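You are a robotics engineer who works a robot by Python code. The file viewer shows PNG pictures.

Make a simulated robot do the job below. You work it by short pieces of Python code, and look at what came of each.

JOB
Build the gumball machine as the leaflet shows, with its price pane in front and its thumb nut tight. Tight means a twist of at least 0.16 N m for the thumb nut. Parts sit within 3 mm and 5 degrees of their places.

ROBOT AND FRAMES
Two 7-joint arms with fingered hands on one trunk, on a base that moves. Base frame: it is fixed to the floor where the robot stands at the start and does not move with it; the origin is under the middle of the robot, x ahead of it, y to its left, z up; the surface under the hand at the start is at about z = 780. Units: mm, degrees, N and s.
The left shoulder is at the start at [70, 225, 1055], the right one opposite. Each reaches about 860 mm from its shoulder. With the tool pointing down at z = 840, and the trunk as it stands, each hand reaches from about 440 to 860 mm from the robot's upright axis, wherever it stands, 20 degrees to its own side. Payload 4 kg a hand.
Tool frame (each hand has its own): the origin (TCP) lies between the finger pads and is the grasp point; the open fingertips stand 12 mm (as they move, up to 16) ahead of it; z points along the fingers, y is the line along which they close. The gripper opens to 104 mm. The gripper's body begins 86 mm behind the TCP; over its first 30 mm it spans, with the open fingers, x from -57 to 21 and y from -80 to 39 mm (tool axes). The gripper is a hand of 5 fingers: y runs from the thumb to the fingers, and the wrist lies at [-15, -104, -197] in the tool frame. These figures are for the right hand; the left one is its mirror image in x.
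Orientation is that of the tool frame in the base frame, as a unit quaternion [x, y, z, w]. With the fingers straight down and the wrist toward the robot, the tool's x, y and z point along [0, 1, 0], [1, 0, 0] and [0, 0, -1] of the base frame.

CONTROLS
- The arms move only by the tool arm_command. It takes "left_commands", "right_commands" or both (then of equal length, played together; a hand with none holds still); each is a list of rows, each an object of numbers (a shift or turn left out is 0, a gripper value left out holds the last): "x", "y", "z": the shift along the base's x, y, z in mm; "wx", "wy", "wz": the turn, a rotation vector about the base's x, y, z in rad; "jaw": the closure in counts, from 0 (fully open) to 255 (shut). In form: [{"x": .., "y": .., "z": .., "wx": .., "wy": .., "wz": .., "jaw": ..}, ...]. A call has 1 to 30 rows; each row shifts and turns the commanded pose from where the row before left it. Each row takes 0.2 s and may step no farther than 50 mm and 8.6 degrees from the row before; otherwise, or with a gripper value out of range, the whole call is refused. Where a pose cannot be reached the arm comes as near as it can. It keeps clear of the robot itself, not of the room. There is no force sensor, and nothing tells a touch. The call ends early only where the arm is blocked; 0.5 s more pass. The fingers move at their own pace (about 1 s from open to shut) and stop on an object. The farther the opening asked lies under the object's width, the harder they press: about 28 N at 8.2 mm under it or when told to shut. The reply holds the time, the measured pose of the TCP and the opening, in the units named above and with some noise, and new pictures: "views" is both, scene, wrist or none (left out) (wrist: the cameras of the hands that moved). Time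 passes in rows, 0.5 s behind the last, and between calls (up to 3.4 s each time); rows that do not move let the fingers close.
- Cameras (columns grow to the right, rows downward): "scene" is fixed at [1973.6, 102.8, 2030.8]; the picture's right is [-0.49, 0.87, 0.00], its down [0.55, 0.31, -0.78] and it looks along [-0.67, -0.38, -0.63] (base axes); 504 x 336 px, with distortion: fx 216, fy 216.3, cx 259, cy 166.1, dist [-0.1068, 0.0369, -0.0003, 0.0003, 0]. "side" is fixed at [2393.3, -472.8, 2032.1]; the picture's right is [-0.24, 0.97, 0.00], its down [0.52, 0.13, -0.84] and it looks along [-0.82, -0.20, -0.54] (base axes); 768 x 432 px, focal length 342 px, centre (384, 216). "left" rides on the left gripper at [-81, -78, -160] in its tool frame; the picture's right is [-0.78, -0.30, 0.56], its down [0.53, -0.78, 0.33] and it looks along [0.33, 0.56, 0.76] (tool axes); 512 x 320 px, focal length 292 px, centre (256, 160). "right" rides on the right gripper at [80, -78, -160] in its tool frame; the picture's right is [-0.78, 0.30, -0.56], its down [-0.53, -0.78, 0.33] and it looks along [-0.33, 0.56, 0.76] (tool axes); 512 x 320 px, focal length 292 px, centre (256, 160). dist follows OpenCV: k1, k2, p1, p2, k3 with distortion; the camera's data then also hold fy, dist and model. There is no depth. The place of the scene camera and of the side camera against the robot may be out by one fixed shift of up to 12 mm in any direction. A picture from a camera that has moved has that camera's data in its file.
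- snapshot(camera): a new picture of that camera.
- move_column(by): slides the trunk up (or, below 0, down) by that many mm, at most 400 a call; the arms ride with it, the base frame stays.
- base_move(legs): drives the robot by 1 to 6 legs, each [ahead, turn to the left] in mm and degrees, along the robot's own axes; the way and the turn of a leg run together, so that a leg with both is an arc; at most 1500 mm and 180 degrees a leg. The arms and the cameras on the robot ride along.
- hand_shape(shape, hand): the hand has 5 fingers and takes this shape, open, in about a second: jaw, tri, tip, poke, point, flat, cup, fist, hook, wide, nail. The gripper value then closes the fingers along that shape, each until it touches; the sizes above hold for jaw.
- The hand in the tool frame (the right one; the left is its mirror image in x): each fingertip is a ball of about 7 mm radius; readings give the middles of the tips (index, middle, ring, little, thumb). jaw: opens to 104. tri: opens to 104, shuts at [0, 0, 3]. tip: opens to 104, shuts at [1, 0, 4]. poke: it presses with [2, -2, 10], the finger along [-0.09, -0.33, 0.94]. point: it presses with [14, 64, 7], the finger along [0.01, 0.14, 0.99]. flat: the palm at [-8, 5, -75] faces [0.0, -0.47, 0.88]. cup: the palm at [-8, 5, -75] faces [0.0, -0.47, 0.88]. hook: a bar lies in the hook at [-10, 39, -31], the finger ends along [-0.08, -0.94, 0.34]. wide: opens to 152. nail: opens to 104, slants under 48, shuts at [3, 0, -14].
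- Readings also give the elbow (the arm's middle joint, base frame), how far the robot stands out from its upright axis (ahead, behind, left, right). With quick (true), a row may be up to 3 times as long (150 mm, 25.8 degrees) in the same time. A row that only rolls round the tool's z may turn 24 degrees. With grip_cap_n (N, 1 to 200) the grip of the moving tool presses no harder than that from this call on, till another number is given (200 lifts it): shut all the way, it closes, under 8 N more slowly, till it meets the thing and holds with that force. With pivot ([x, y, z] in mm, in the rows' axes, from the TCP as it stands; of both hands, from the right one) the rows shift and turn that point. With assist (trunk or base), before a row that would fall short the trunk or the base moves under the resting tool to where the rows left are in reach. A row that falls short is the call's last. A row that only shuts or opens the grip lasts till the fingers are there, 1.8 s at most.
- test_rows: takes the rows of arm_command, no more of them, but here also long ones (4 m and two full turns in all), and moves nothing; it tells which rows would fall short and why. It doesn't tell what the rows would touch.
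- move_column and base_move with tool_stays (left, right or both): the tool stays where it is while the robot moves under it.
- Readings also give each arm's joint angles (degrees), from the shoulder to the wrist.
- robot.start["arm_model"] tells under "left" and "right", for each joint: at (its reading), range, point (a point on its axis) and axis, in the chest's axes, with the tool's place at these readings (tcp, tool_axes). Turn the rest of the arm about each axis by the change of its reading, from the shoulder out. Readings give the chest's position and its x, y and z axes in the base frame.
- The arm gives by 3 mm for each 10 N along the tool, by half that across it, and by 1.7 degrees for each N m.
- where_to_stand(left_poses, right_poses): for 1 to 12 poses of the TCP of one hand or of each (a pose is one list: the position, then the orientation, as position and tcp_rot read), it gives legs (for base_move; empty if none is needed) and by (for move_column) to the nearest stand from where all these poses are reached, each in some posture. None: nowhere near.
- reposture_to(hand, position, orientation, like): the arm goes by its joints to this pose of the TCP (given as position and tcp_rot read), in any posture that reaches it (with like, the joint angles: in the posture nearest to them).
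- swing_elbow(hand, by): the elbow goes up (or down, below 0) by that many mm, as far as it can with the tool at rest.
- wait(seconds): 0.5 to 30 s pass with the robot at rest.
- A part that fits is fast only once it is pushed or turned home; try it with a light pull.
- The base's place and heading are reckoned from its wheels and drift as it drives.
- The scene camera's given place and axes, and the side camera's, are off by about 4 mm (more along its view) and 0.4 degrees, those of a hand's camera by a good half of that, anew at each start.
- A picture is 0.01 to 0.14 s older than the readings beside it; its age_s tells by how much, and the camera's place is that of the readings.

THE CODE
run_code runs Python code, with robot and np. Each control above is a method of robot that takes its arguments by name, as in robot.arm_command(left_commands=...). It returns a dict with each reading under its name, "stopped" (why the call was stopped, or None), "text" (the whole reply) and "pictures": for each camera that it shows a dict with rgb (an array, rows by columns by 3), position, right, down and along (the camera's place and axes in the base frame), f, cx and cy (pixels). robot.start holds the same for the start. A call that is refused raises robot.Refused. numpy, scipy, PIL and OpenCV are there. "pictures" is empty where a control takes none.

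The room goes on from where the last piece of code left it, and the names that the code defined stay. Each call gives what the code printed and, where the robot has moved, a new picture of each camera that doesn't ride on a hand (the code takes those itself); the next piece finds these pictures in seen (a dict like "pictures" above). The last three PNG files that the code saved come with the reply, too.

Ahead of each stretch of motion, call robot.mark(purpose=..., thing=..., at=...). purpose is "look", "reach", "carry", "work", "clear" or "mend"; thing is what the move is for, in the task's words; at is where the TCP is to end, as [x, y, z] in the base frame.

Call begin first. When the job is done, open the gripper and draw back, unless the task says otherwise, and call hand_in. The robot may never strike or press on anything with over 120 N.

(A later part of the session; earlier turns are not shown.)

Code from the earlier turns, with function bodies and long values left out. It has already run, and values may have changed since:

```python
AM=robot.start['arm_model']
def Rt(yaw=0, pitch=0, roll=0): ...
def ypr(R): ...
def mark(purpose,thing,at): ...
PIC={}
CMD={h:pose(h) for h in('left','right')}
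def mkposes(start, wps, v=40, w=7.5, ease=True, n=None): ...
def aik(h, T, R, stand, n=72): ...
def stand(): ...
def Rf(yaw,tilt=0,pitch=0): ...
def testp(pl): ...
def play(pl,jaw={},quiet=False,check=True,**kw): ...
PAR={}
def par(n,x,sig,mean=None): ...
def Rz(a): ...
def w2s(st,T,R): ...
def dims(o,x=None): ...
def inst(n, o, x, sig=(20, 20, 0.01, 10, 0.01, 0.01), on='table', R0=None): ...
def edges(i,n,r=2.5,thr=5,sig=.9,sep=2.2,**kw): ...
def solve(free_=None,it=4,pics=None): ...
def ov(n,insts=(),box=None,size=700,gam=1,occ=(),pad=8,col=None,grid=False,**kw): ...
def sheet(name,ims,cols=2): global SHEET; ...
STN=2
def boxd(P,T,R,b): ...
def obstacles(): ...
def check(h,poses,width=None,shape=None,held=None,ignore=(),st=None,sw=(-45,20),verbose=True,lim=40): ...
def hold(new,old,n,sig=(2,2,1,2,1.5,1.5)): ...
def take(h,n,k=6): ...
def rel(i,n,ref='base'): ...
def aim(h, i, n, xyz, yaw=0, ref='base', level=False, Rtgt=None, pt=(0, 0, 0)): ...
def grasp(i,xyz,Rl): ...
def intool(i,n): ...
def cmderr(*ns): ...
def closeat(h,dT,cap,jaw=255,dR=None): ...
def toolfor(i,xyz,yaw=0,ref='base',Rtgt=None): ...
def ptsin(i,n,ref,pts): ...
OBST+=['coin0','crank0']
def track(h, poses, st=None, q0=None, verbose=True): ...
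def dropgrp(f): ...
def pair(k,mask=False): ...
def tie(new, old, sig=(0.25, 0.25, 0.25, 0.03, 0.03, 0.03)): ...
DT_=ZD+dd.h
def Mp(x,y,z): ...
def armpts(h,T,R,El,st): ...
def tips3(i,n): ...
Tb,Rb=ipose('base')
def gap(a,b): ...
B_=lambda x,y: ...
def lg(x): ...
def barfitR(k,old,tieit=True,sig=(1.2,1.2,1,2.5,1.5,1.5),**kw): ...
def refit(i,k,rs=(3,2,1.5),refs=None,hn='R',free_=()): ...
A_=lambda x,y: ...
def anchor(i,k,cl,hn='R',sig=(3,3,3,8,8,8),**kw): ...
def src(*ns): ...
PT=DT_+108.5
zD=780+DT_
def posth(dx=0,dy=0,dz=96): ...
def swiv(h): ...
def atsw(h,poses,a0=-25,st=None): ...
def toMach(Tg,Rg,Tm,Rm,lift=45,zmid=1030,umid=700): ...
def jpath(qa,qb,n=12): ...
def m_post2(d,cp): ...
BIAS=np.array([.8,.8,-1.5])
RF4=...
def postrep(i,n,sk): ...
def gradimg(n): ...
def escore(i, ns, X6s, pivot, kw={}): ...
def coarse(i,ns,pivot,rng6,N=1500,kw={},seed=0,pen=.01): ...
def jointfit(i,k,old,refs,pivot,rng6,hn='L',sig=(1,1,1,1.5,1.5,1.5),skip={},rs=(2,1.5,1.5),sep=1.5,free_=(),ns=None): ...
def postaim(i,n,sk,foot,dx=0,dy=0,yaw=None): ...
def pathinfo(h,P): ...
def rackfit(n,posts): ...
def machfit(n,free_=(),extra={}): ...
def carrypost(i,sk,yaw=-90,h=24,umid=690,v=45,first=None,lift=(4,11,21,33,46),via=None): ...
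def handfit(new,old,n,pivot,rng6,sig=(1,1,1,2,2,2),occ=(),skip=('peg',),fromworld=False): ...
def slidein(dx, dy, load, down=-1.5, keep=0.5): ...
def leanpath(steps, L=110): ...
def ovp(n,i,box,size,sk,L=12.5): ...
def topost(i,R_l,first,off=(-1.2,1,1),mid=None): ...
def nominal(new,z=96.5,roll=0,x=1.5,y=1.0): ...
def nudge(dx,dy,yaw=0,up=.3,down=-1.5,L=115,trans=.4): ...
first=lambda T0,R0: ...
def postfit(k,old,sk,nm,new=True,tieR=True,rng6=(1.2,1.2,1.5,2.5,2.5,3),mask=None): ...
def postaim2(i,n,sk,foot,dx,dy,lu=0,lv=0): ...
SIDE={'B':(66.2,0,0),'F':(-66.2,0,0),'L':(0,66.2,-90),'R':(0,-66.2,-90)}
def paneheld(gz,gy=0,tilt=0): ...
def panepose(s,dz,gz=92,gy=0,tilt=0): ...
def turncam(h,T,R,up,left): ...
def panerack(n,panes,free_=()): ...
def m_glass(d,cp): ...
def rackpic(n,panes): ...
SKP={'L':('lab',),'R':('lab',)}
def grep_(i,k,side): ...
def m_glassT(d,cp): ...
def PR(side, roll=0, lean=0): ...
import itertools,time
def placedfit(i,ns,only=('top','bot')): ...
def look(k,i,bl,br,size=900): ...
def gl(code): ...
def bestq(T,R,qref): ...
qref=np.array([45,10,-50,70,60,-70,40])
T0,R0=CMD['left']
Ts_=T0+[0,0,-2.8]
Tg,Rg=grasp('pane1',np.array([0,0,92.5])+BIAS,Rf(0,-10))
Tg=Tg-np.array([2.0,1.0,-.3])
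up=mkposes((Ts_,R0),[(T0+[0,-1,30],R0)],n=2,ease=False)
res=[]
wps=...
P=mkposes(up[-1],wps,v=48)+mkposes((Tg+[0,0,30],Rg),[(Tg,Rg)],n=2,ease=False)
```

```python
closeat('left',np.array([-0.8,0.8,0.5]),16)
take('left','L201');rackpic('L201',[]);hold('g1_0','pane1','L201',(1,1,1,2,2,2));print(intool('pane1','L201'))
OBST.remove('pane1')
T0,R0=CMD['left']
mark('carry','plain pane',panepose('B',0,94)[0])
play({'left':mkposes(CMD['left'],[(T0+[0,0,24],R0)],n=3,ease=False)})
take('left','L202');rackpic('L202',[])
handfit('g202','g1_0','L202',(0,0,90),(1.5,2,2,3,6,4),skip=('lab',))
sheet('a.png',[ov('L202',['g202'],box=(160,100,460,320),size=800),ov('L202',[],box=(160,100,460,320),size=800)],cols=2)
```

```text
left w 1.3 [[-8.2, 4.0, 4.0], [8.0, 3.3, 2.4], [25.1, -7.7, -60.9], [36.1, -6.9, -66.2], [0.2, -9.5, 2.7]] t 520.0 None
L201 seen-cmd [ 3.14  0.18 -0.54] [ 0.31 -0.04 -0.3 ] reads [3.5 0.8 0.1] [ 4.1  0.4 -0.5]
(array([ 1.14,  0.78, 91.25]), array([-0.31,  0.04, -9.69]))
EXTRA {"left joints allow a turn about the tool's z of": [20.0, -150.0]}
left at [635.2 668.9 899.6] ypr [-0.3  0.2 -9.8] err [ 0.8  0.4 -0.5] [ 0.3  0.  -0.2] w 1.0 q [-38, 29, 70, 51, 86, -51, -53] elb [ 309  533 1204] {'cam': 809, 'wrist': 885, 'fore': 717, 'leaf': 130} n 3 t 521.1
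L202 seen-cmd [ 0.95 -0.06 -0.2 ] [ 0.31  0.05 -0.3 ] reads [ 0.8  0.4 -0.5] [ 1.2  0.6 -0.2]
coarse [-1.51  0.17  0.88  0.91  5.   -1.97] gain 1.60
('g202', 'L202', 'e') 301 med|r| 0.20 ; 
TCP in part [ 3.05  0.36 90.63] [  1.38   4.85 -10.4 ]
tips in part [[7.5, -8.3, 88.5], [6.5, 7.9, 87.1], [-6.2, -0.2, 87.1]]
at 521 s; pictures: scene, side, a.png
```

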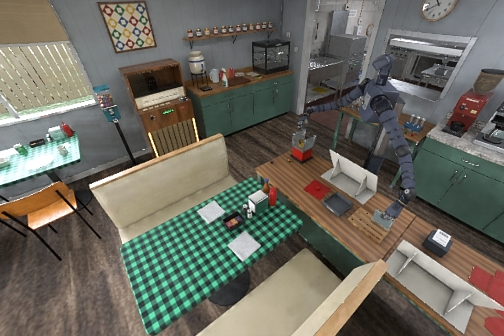

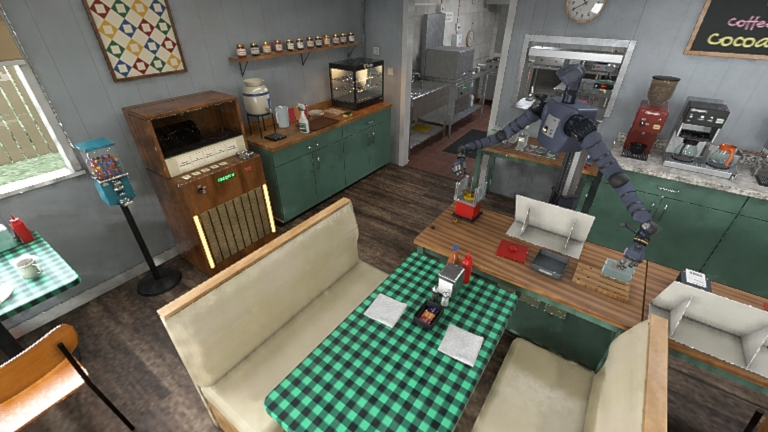

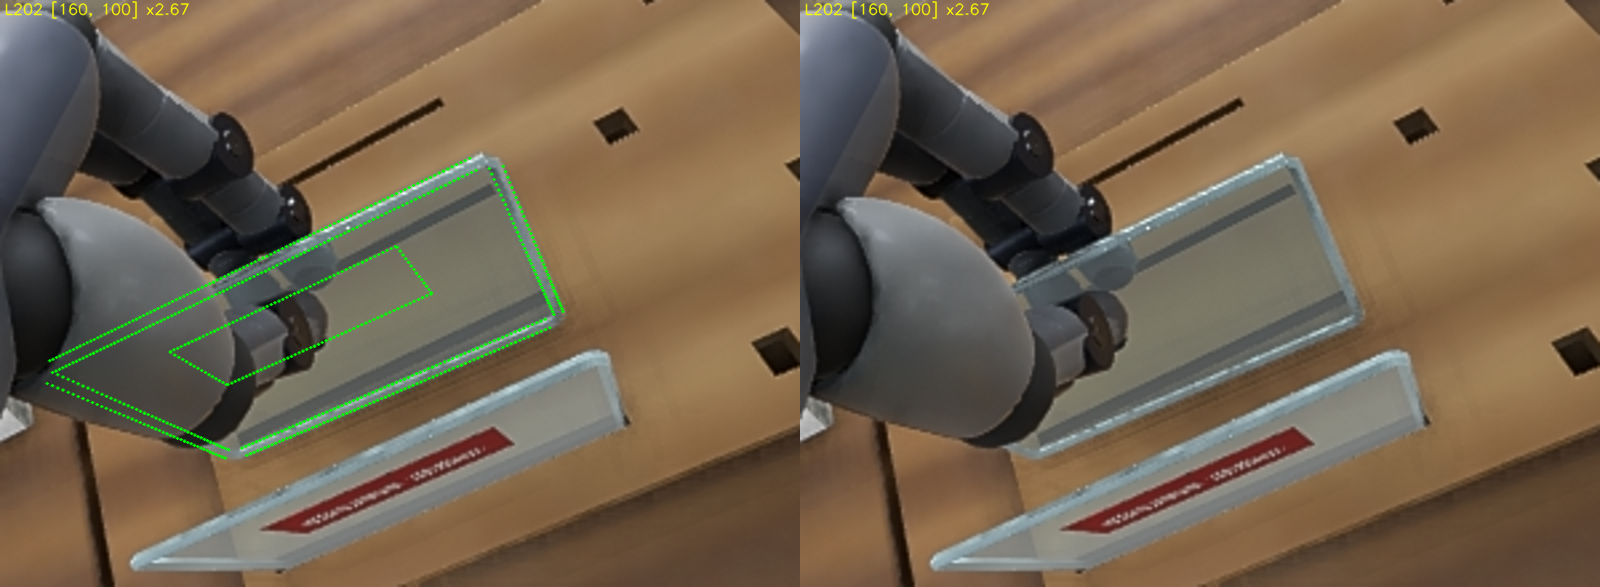

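```python
gz=93.5
Tm,Rm=toolfor('g202',(66.1+1.5,-0.3,DT_+121),Rtgt=PR('B',0,1.5));print(Tm,ypr(Rm))
for wp in ([((660,480,1030),Rf(-8,-10)),((650,180,1125),Rf(-15,-10)),(Tm+[60,170,18],Rf(-10,-10,1)),(Tm+[14,40,12],Rm)],
           [((680,480,1030),Rf(-15,-8)),((680,180,1125),Rf(-40,-4)),(Tm+[90,170,25],Rf(-35,-5,0)),(Tm+[22,40,14],Rf(-12,-8,1))],
           [((680,480,1030),Rf(-15,-8)),((690,180,1125),Rf(-30,0)),(Tm+[90,170,25],Rf(-15,0,0)),(Tm+[22,40,14],Rf(-4,-5,1))]):
    wps=[(T0+[0,-10,70],R0)]+wp+[(Tm,Rm)]
    P=mkposes(CMD['left'],wps,v=45)
    o=pathinfo('left',P);print([int(x[1]) for x in o])
    check('left',P,width=3,shape='tri',held=paneheld(gz,0,-10))
    print(testp({'left':P}))
    Pd=[(Tm+[0,0,-z],Rf(ypr(Rm)[0],-10,p_)) for z,p_ in ((5,3.5),(20,3),(60,0.5),(120,0))]
    track('left',Pd,q0=o[-1][0])
check('left',Pd,width=24,shape='tri')
```

```text
[ 522.52 -221.67 1129.69] [ -0.78   3.35 -10.37]
end q [  34.   -9.  -29.   87.  -29. -101.   70.] min margin 6 max q2 38 elb [ 370.  103. 1170.] leaf 57 n 24
[25, 20, 18, 18, 18, 19, 20, 22, 24, 19, 16, 13, 12, 12, 12, 13, 14, 10, 8, 6, 6, 7, 13, 13]
check 24 {'held-rack': (28, 0, ''), 'held-PBL': (7, 23, ''), 'held-PBR': (9, 23, '')}
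True
[  34   -9  -29   87  -29 -101   70] 13 step 0 [ 368  103 1169] [ 523 -222 1125]
[ 34  -8 -31  86 -27 -99  73] 14 step 2 [ 373  109 1166] [ 523 -222 1110]
[ 32  -7 -30  82 -25 -95  75] 15 step 4 [ 371  119 1159] [ 523 -222 1070]
[ 29  -6 -31  75 -25 -87  80] 16 step 8 [ 367  131 1151] [ 523 -222 1010]
end q [  35.   -8.  -31.   87.  -27. -102.   72.] min margin 10 max q2 50 elb [ 377.  104. 1171.] leaf 75 n 24
[25, 20, 19, 19, 20, 20, 20, 21, 22, 25, 24, 22, 22, 22, 22, 22, 23, 20, 17, 14, 11, 10, 11, 13]
check 24 {'held-rack': (29, 0, ''), 'held-PBL': (7, 23, ''), 'held-PBR': (9, 23, '')}
True
[  35   -8  -31   87  -27 -101   72] 13 step 0 [ 375  105 1170] [ 523 -222 1125]
[ 34  -8 -31  86 -27 -99  73] 14 step 1 [ 373  109 1166] [ 523 -222 1110]
[ 32  -7 -30  82 -25 -95  75] 15 step 4 [ 371  119 1159] [ 523 -222 1070]
[ 29  -6 -31  75 -25 -87  80] 16 step 8 [ 367  131 1151] [ 523 -222 1010]
end q [  47.    6.  -51.   87.   -2. -107.   91.] min margin 4 max q2 46 elb [ 467.  118. 1213.] leaf 83 n 24
[25, 20, 18, 19, 19, 20, 20, 22, 25, 25, 22, 21, 20, 21, 21, 18, 14, 10, 6, 4, 3, 3, 6, 8]
check 24 {'held-rack': (28, 0, ''), 'held-PBL': (7, 23, ''), 'held-PBR': (9, 23, '')}
True
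[  47    6  -51   87   -3 -106   91] 8 step 0 [ 465  118 1211] [ 523 -222 1125]
[  46    6  -52   86   -3 -105   92] 10 step 1 [ 462  122 1206] [ 523 -222 1110]
[ 43   6 -52  82  -2 -99  94] 15 step 5 [ 457  130 1196] [ 523 -222 1070]
[ 40   6 -54  75  -3 -91  97] 24 step 8 [ 446  138 1183] [ 523 -222 1010]
check 4 {'hand-base': (12, 3, 10), 'hand-PBL': (9, 3, 23)}
at 521 s; pictures: scene, side
```

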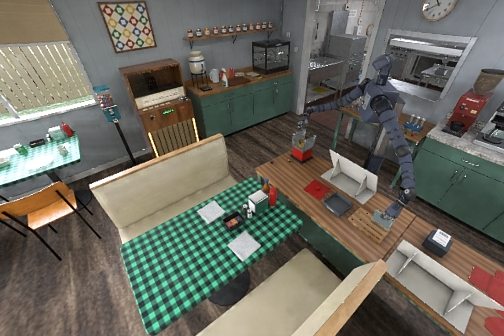

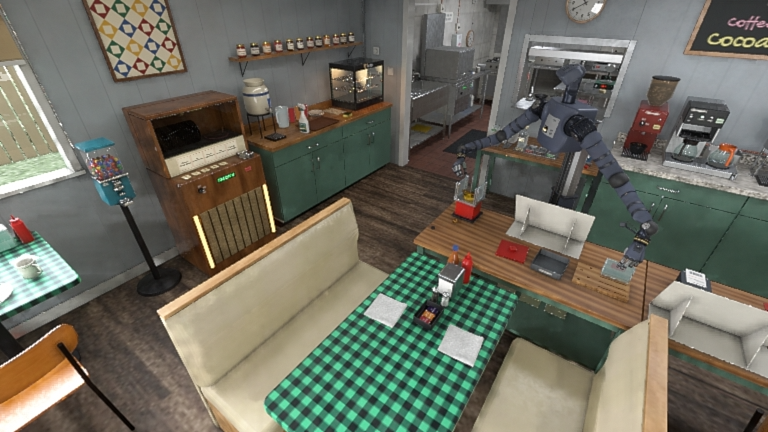

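```python
wps=[(T0+[0,-10,70],R0),((680,480,1030),Rf(-15,-8)),((680,180,1125),Rf(-40,-4)),(Tm+[90,170,25],Rf(-35,-5,0)),(Tm+[22,40,14],Rf(-12,-8,1)),(Tm,Rm)]
play({'left':mkposes(CMD['left'],wps,v=45)})
pair(203);tie('R203','R200')
jointfit('g203',203,'g202',RF4,(0,0,89),(1.5,2,2,3,5,4),skip=SKP,sep=1.2)
grep_('g203',203,'B');print(PIC['L203']['tips'])
look(203,'g203',(210,140,430,305),(70,0,250,135))
```

```text
EXTRA {"left joints allow a turn about the tool's z of": [250.0, -20.0]}
left at [ 523.1 -220.4 1129.2] ypr [ -1.    3.5 -10.6] err [ 0.6  1.3 -0.5] [-0.2 -0.1 -0.2] w 0.9 q [42, 2, -44, 88, -11, -106, 85] elb [ 439  118 1195] {'cam': 192, 'wrist': 106, 'fore': 174, 'leaf': 105} n 24 t 526.4
coarse [ 0.33 -0.54 -2.3   0.89  0.08  0.42] gain 1.02
('deckM', 'L203', 'e') 123 med|r| 0.21 ; ('deckM', 'R203', 'e') 180 med|r| 0.21 ; ('g203', 'L203', 'e') 212 med|r| 0.16 ; ('g203', 'R203', 'e') 236 med|r| 0.37 ; 
L203 seen-cmd [ 0.93  2.37 -1.35] [-0.27 -0.14 -0.22] reads [ 0.6  1.3 -0.5] [-0.6  0.7 -0.5]
corners BL,BR,TL,TR (machine frame, z above post tops): [[69.21, 63.35, 8.28], [68.02, -60.24, 8.97], [72.52, 63.92, 116.23], [71.33, -59.67, 116.92]]
rel [ 68.61   1.55 255.17] [-0.56  1.75 -0.32] TCP in part [ 2.39  0.44 93.16] [  1.72   5.26 -10.37]
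[[-7.8, 3.3, 4.1], [8.0, 3.3, 2.4], [24.4, -4.6, -64.6], [37.2, -4.5, -71.2], [0.0, -6.8, 1.4]]
at 526 s; pictures: scene, side, a.png
```

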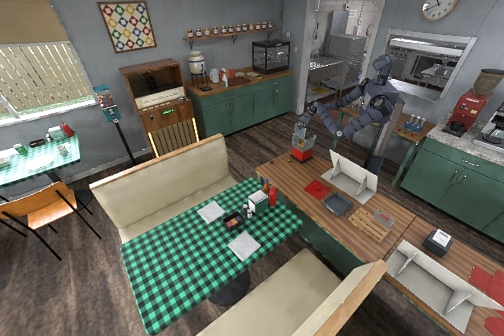

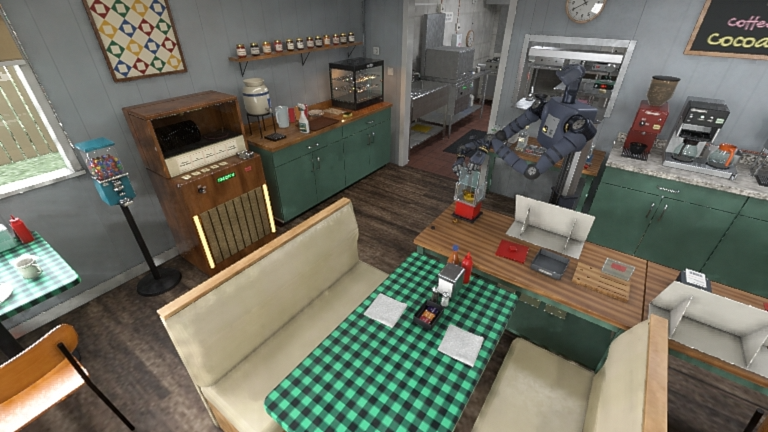

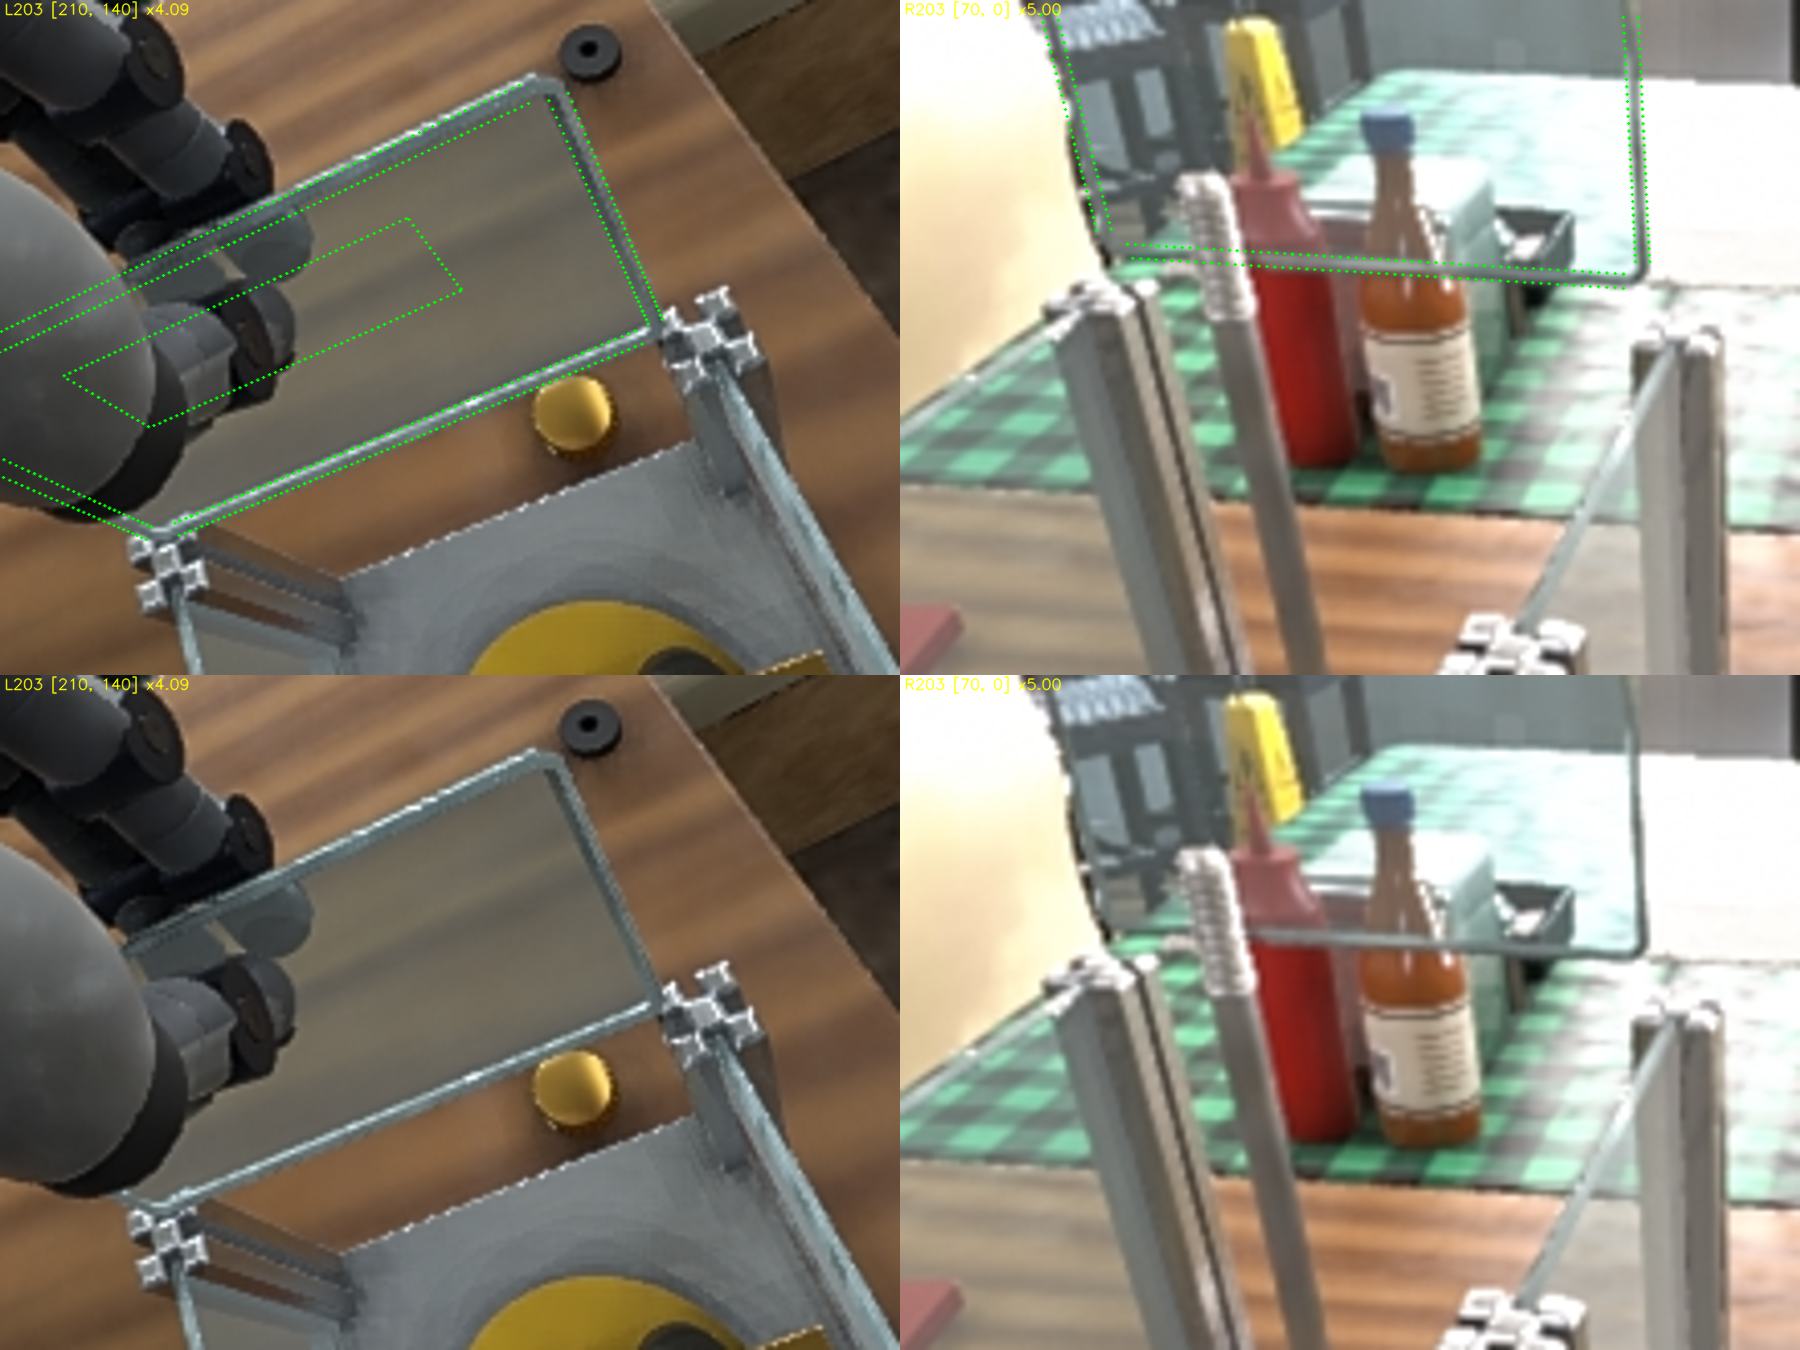

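```python
def postsnow(k,ps=('PBL','PBR','PFL','PFR')):
    ns=['L%d'%k,'R%d'%k]
    for p in ps:
        dropgrp(lambda q:q[0]==p and q[1] not in ns);x=PAR['p_'+p]['x'].copy();par('p_'+p,x,(.4,.4,.1,1.5,.4,.4))
    for r_ in (1.5,1.5):
        for n in ns:
            for p in ps: edges(p,n,r=r_,occ=[q for q in OBST if q!=p],**RF4[p])
        solve(['p_'+p for p in ps],pics=ns,it=2)
    for p in ps: print(p,ptsin(p,ns[0],'base',[(0,0,dims('post').H)])[0],rel(p,ns[0])[1].round(2))
postsnow(203,('PBL','PBR'))
A=aim('left','g203','L203',(66.2,-0.3,PT+2.8),level=True,Rtgt=PR('B',0.5,1.8)@Rz(-.3));print(A[0]-CMD['left'][0],ypr(A[1]))
play({'left':mkposes(CMD['left'],[A],n=2)})
pair(204);tie('R204','R203')
jointfit('g204',204,'g203',RF4,(0,0,90),(1,1.5,1.5,2,3,3),skip=SKP,sep=1.2)
grep_('g204',204,'B');print(PIC['L204']['tips'])
look(204,'g204',(210,140,430,305),(70,0,250,135))
```

```text
PBL [ 65.73  64.92 246.8 ] [-0.71 -0.22  0.25]
PBR [ 65.44 -66.4  246.76] [ 0.59 -0.07  0.21]
[-2.45 -3.08 -5.86] [-0.59  3.33 -9.55]
EXTRA {"left joints allow a turn about the tool's z of": [240.0, -30.0]}
left at [ 520.9 -223.6 1124.3] ypr [-0.5  3.3 -9.8] err [0.8 1.1 0.5] [-0.2  0.1  0.1] w 0.9 q [42, 1, -44, 86, -11, -106, 85] elb [ 436  114 1196] {'cam': 188, 'wrist': 101, 'fore': 169, 'leaf': 107} n 2 t 527.2
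coarse [0.68 0.05 0.33 0.12 0.15 0.38] gain 1.02
('deckM', 'L204', 'e') 128 med|r| 0.23 ; ('deckM', 'R204', 'e') 180 med|r| 0.21 ; ('g204', 'L204', 'e') 274 med|r| 0.33 ; ('g204', 'R204', 'e') 247 med|r| 0.34 ; 
L204 seen-cmd [ 2.09  2.54 -0.43] [-0.17 -0.03  0.04] reads [0.8 1.1 0.5] [ 1.5  0.7 -0.6]
corners BL,BR,TL,TR (machine frame, z above post tops): [[66.93, 61.73, 4.39], [67.92, -61.86, 3.18], [71.04, 60.7, 112.31], [72.04, -62.89, 111.09]]
rel [ 67.42  -0.07 250.33] [0.48 2.18 0.56] TCP in part [ 1.71  0.44 93.08] [  1.21   5.52 -10.34]
[[-7.8, 3.3, 4.1], [8.0, 3.3, 2.4], [24.4, -4.6, -64.6], [37.2, -4.5, -71.2], [0.0, -6.8, 1.4]]
at 527 s; pictures: scene, side, a.png
```

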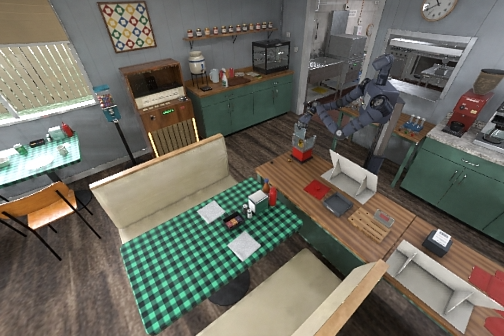

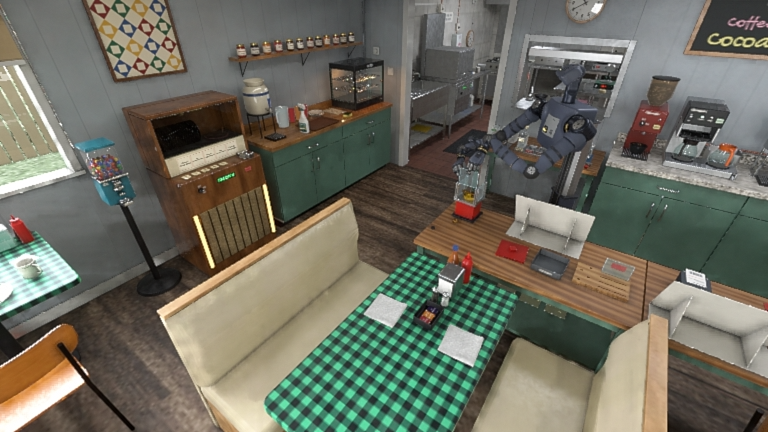

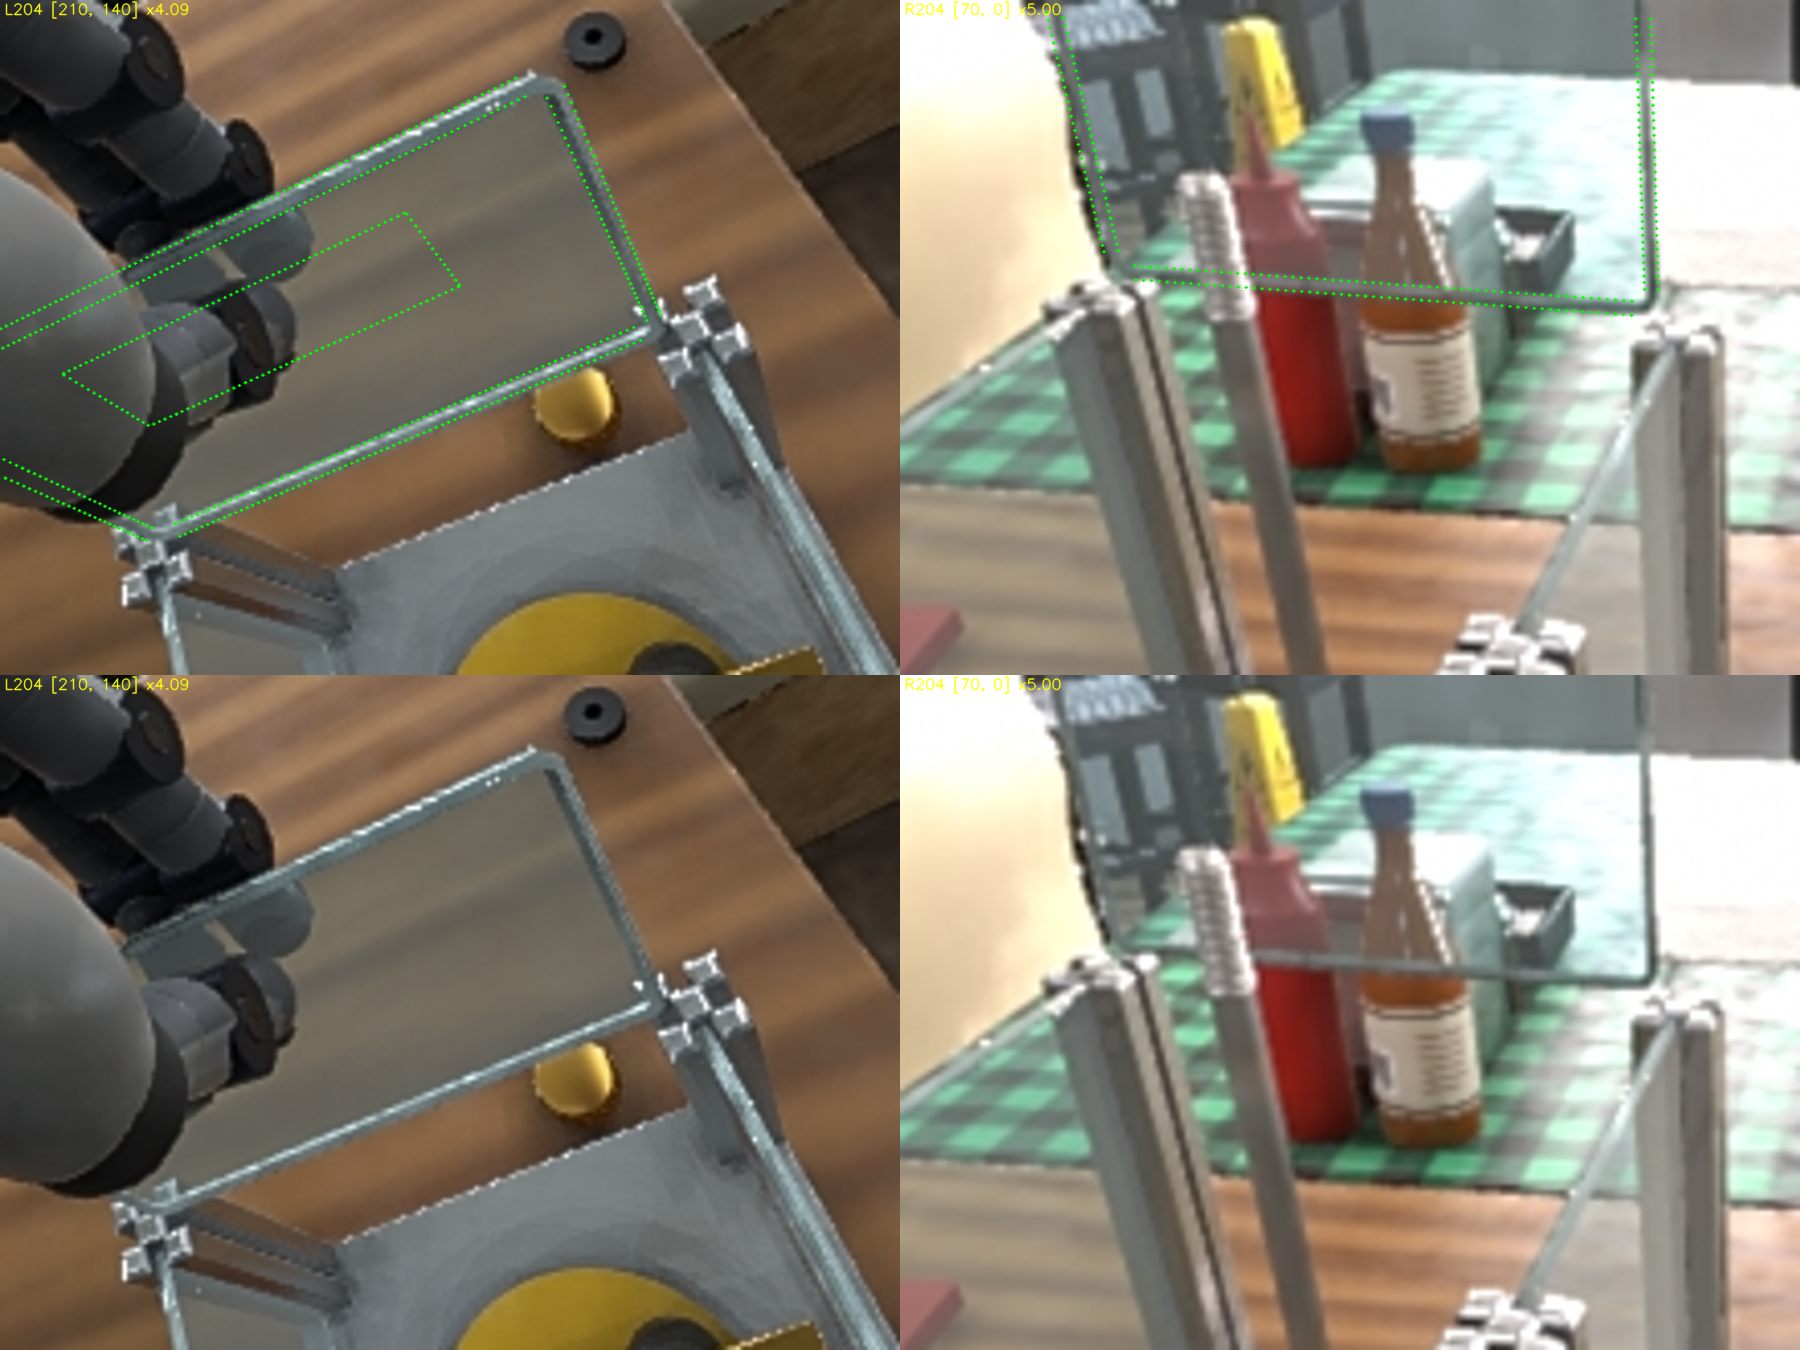

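```python
A=aim('left','g204','L204',(65.75,-0.6,PT+2.0),level=True,Rtgt=PR('B',0.5,2.0)@Rz(-.1))
B=aim('left','g204','L204',(65.75,-0.6,PT-4.5),level=True,Rtgt=PR('B',0.5,2.0)@Rz(-.1))
print(A[0]-CMD['left'][0],ypr(A[1]))
play({'left':[A,A]+mkposes(A,[B],n=2,ease=False)})
pair(205);tie('R205','R204')
jointfit('g205',205,'g204',RF4,(0,0,90),(1,1.5,3,3,3,2.5),skip=SKP,sep=1.2)
grep_('g205',205,'B');print(PIC['L205']['tips'])
look(205,'g205',(210,140,430,305),(70,0,250,135))
```

```text
[-2.01 -0.38 -1.77] [-1.15  3.5  -9.63]
EXTRA {"left joints allow a turn about the tool's z of": [240.0, -30.0]}
left at [ 518.8 -225.  1116.3] ypr [-1.1  3.3 -9.6] err [0.7 0.1 0.7] [0.  0.2 0.1] w 0.9 q [42, 1, -45, 86, -11, -105, 85] elb [ 434  114 1192] {'cam': 181, 'wrist': 92, 'fore': 163, 'leaf': 104} n 4 t 528.2
coarse [ 0.32  0.81 -0.55 -0.08 -0.52 -0.06] gain 1.07
('deckM', 'L205', 'e') 134 med|r| 0.24 ; ('deckM', 'R205', 'e') 178 med|r| 0.22 ; ('g205', 'L205', 'e') 284 med|r| 0.36 ; ('g205', 'R205', 'e') 270 med|r| 0.29 ; 
L205 seen-cmd [1.65 1.4  0.07] [-0.1   0.13  0.1 ] reads [0.7 0.1 0.7] [1.1 0.  0.6]
corners BL,BR,TL,TR (machine frame, z above post tops): [[65.62, 60.63, -3.82], [66.58, -62.96, -5.1], [68.51, 59.53, 104.14], [69.46, -64.06, 102.85]]
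rel [ 66.1   -1.17 242.08] [0.46 1.53 0.6 ] TCP in part [ 1.69 -0.   93.5 ] [  0.71   4.9  -10.35]
[[-6.5, 4.3, 4.2], [8.0, 3.3, 2.4], [24.4, -4.6, -64.6], [37.2, -4.5, -71.2], [0.8, -8.4, 1.0]]
at 528 s; pictures: scene, side, a.png
```

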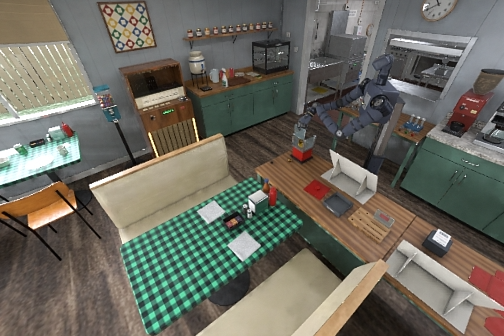

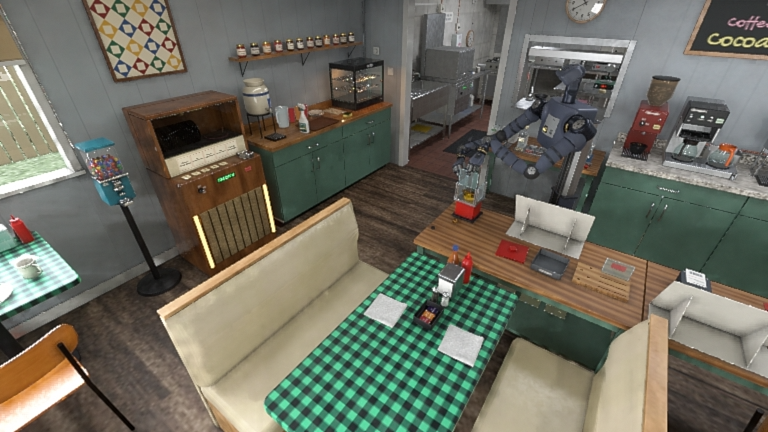

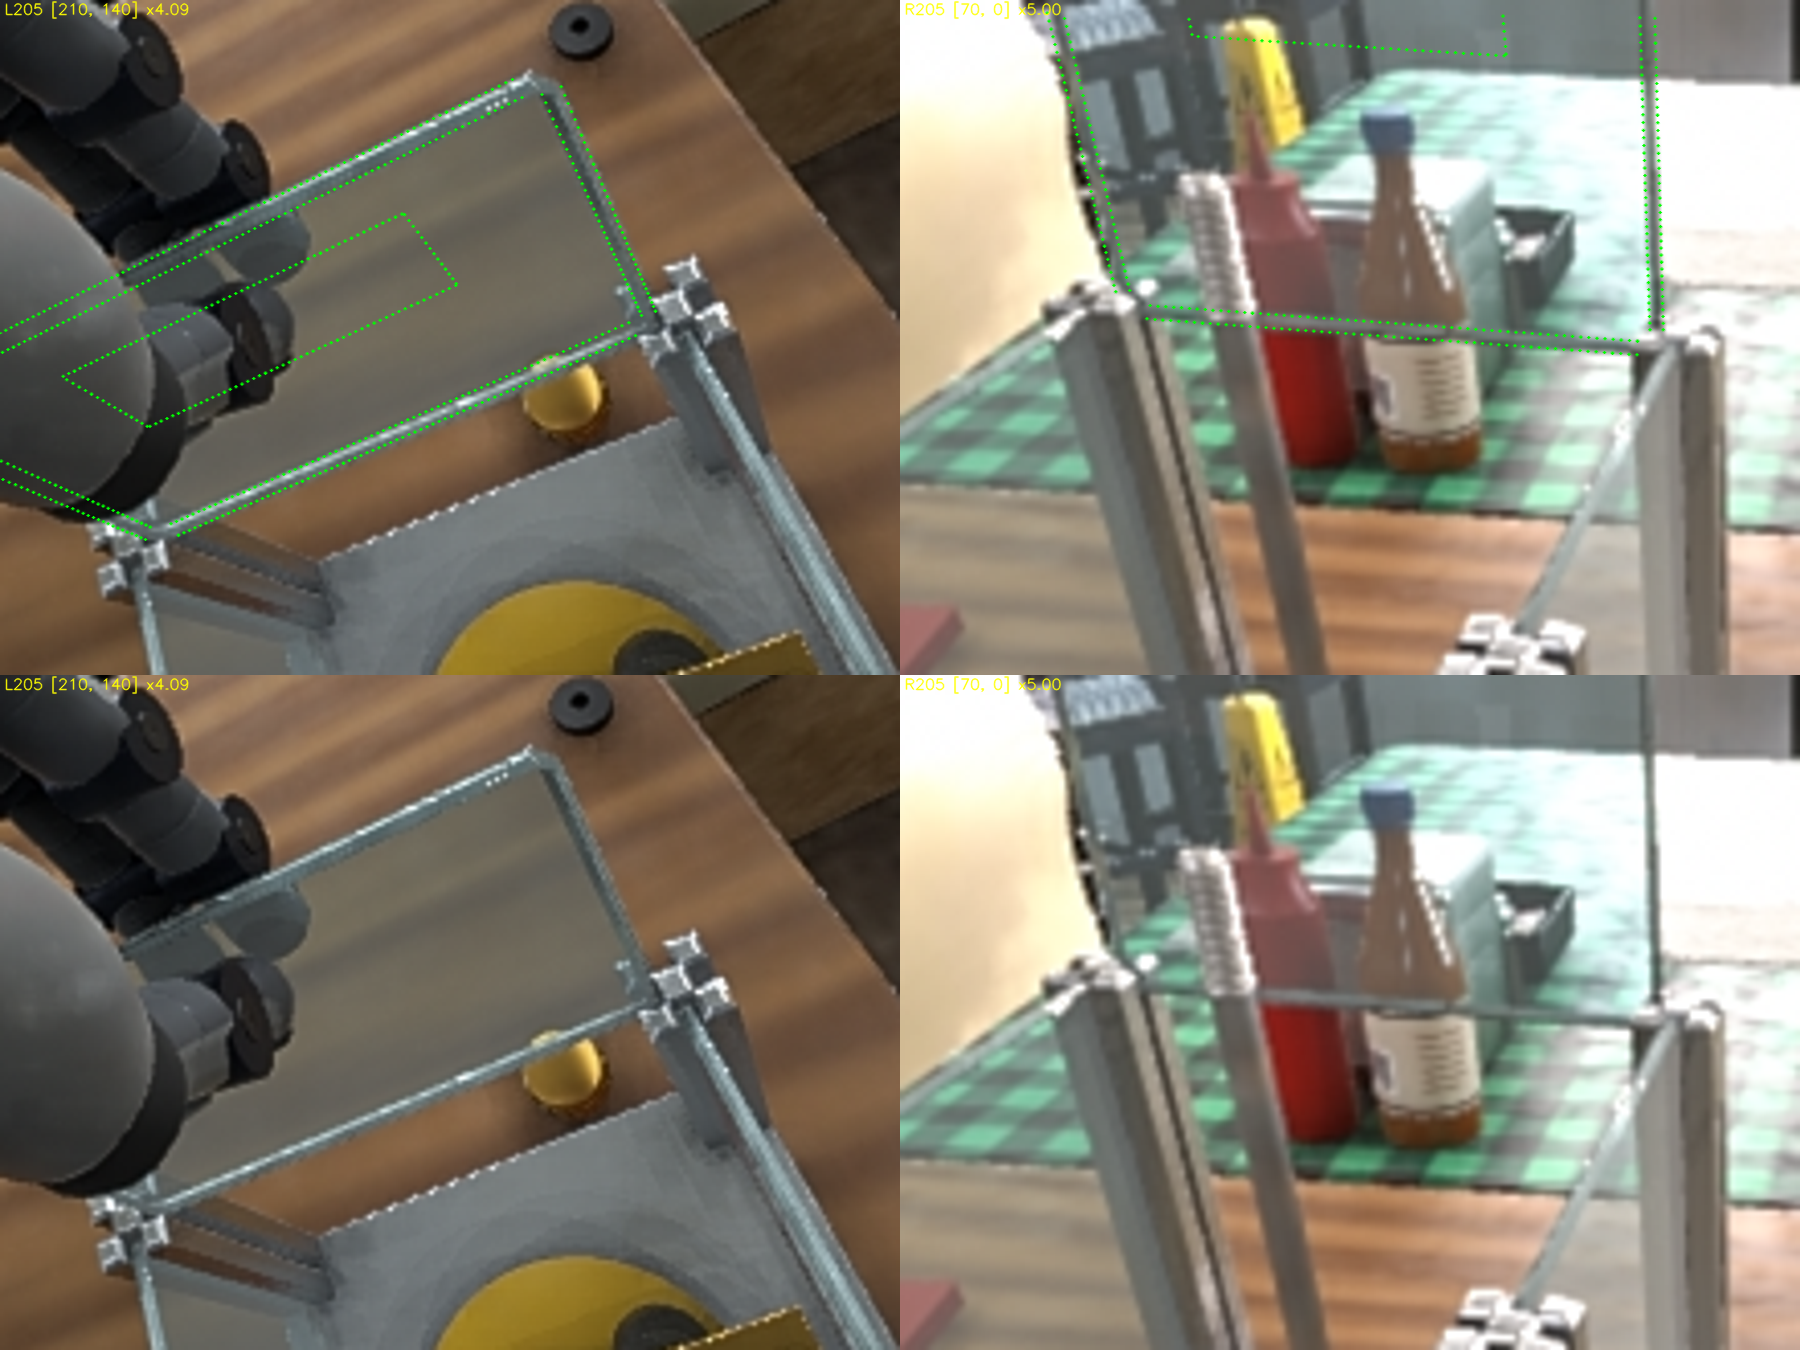

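```python
A=aim('left','g205','L205',(65.9,-0.8,PT-15),level=True,Rtgt=PR('B',0,0.7)@Rz(0))
B=aim('left','g205','L205',(65.9,-0.8,DT_+0.8),level=True,Rtgt=PR('B',0,0)@Rz(0))
y_,p_,r_=ypr(B[1]);print(ypr(A[1]),ypr(B[1]),ypr(Rt(y_,p_,r_)))
A=(A[0],Rt(y_,3.3,r_));B=(B[0]+[0.3,0,0],Rt(y_,0,r_));Mid=((A[0]+B[0])/2,Rt(y_,0.7,r_))
P=mkposes(CMD['left'],[A],n=2,ease=False)+mkposes(A,[Mid,B],v=15)
check('left',P,width=22,shape='tri');pathinfo('left',P)
play({'left':P})
pair(206);tie('R206','R205')
machfit('L206');machfit('R206');cmderr('L206')
inst('GB','glass',[65.9,-0.8,DT_,0,0,0],(.3,.5,3,.4,.5,.5),on='base')
print(intool('GB','L206'))
look(206,'GB',(200,100,480,310),(60,20,300,200))
```

```text
[ -1.56   4.32 -10.23] [ -1.56   5.02 -10.24] [ -1.56   5.02 -10.24]
check 10 {'hand-base': (6, 9, 13), 'hand-PBL': (9, 9, 23)}
end q [ 35.   2. -46.  76. -11. -91.  91.] min margin 11 max q2 2 elb [ 417.  137. 1167.] leaf 81 n 10
EXTRA {"left joints allow a turn about the tool's z of": [180.0, -50.0]}
left at [ 517.8 -222.1 1014. ] ypr [ -1.5   0.2 -10. ] err [2.1 1.6 1.6] [ 0.2 -0.2  0.1] w 1.1 q [35, 2, -46, 76, -11, -91, 91] elb [ 417  138 1165] {'cam': 84, 'wrist': 7, 'fore': 75, 'leaf': 85} n 10 t 530.6
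L206 seen-cmd [2.85 2.17 1.32] [ 0.14 -0.09  0.25] reads [2.1 1.6 1.6] [2.3 1.2 1. ]
(array([ 3.15,  0.84, 95.52]), array([  0.86,   0.09, -10.1 ]))
at 531 s; pictures: scene, side, a.png
```

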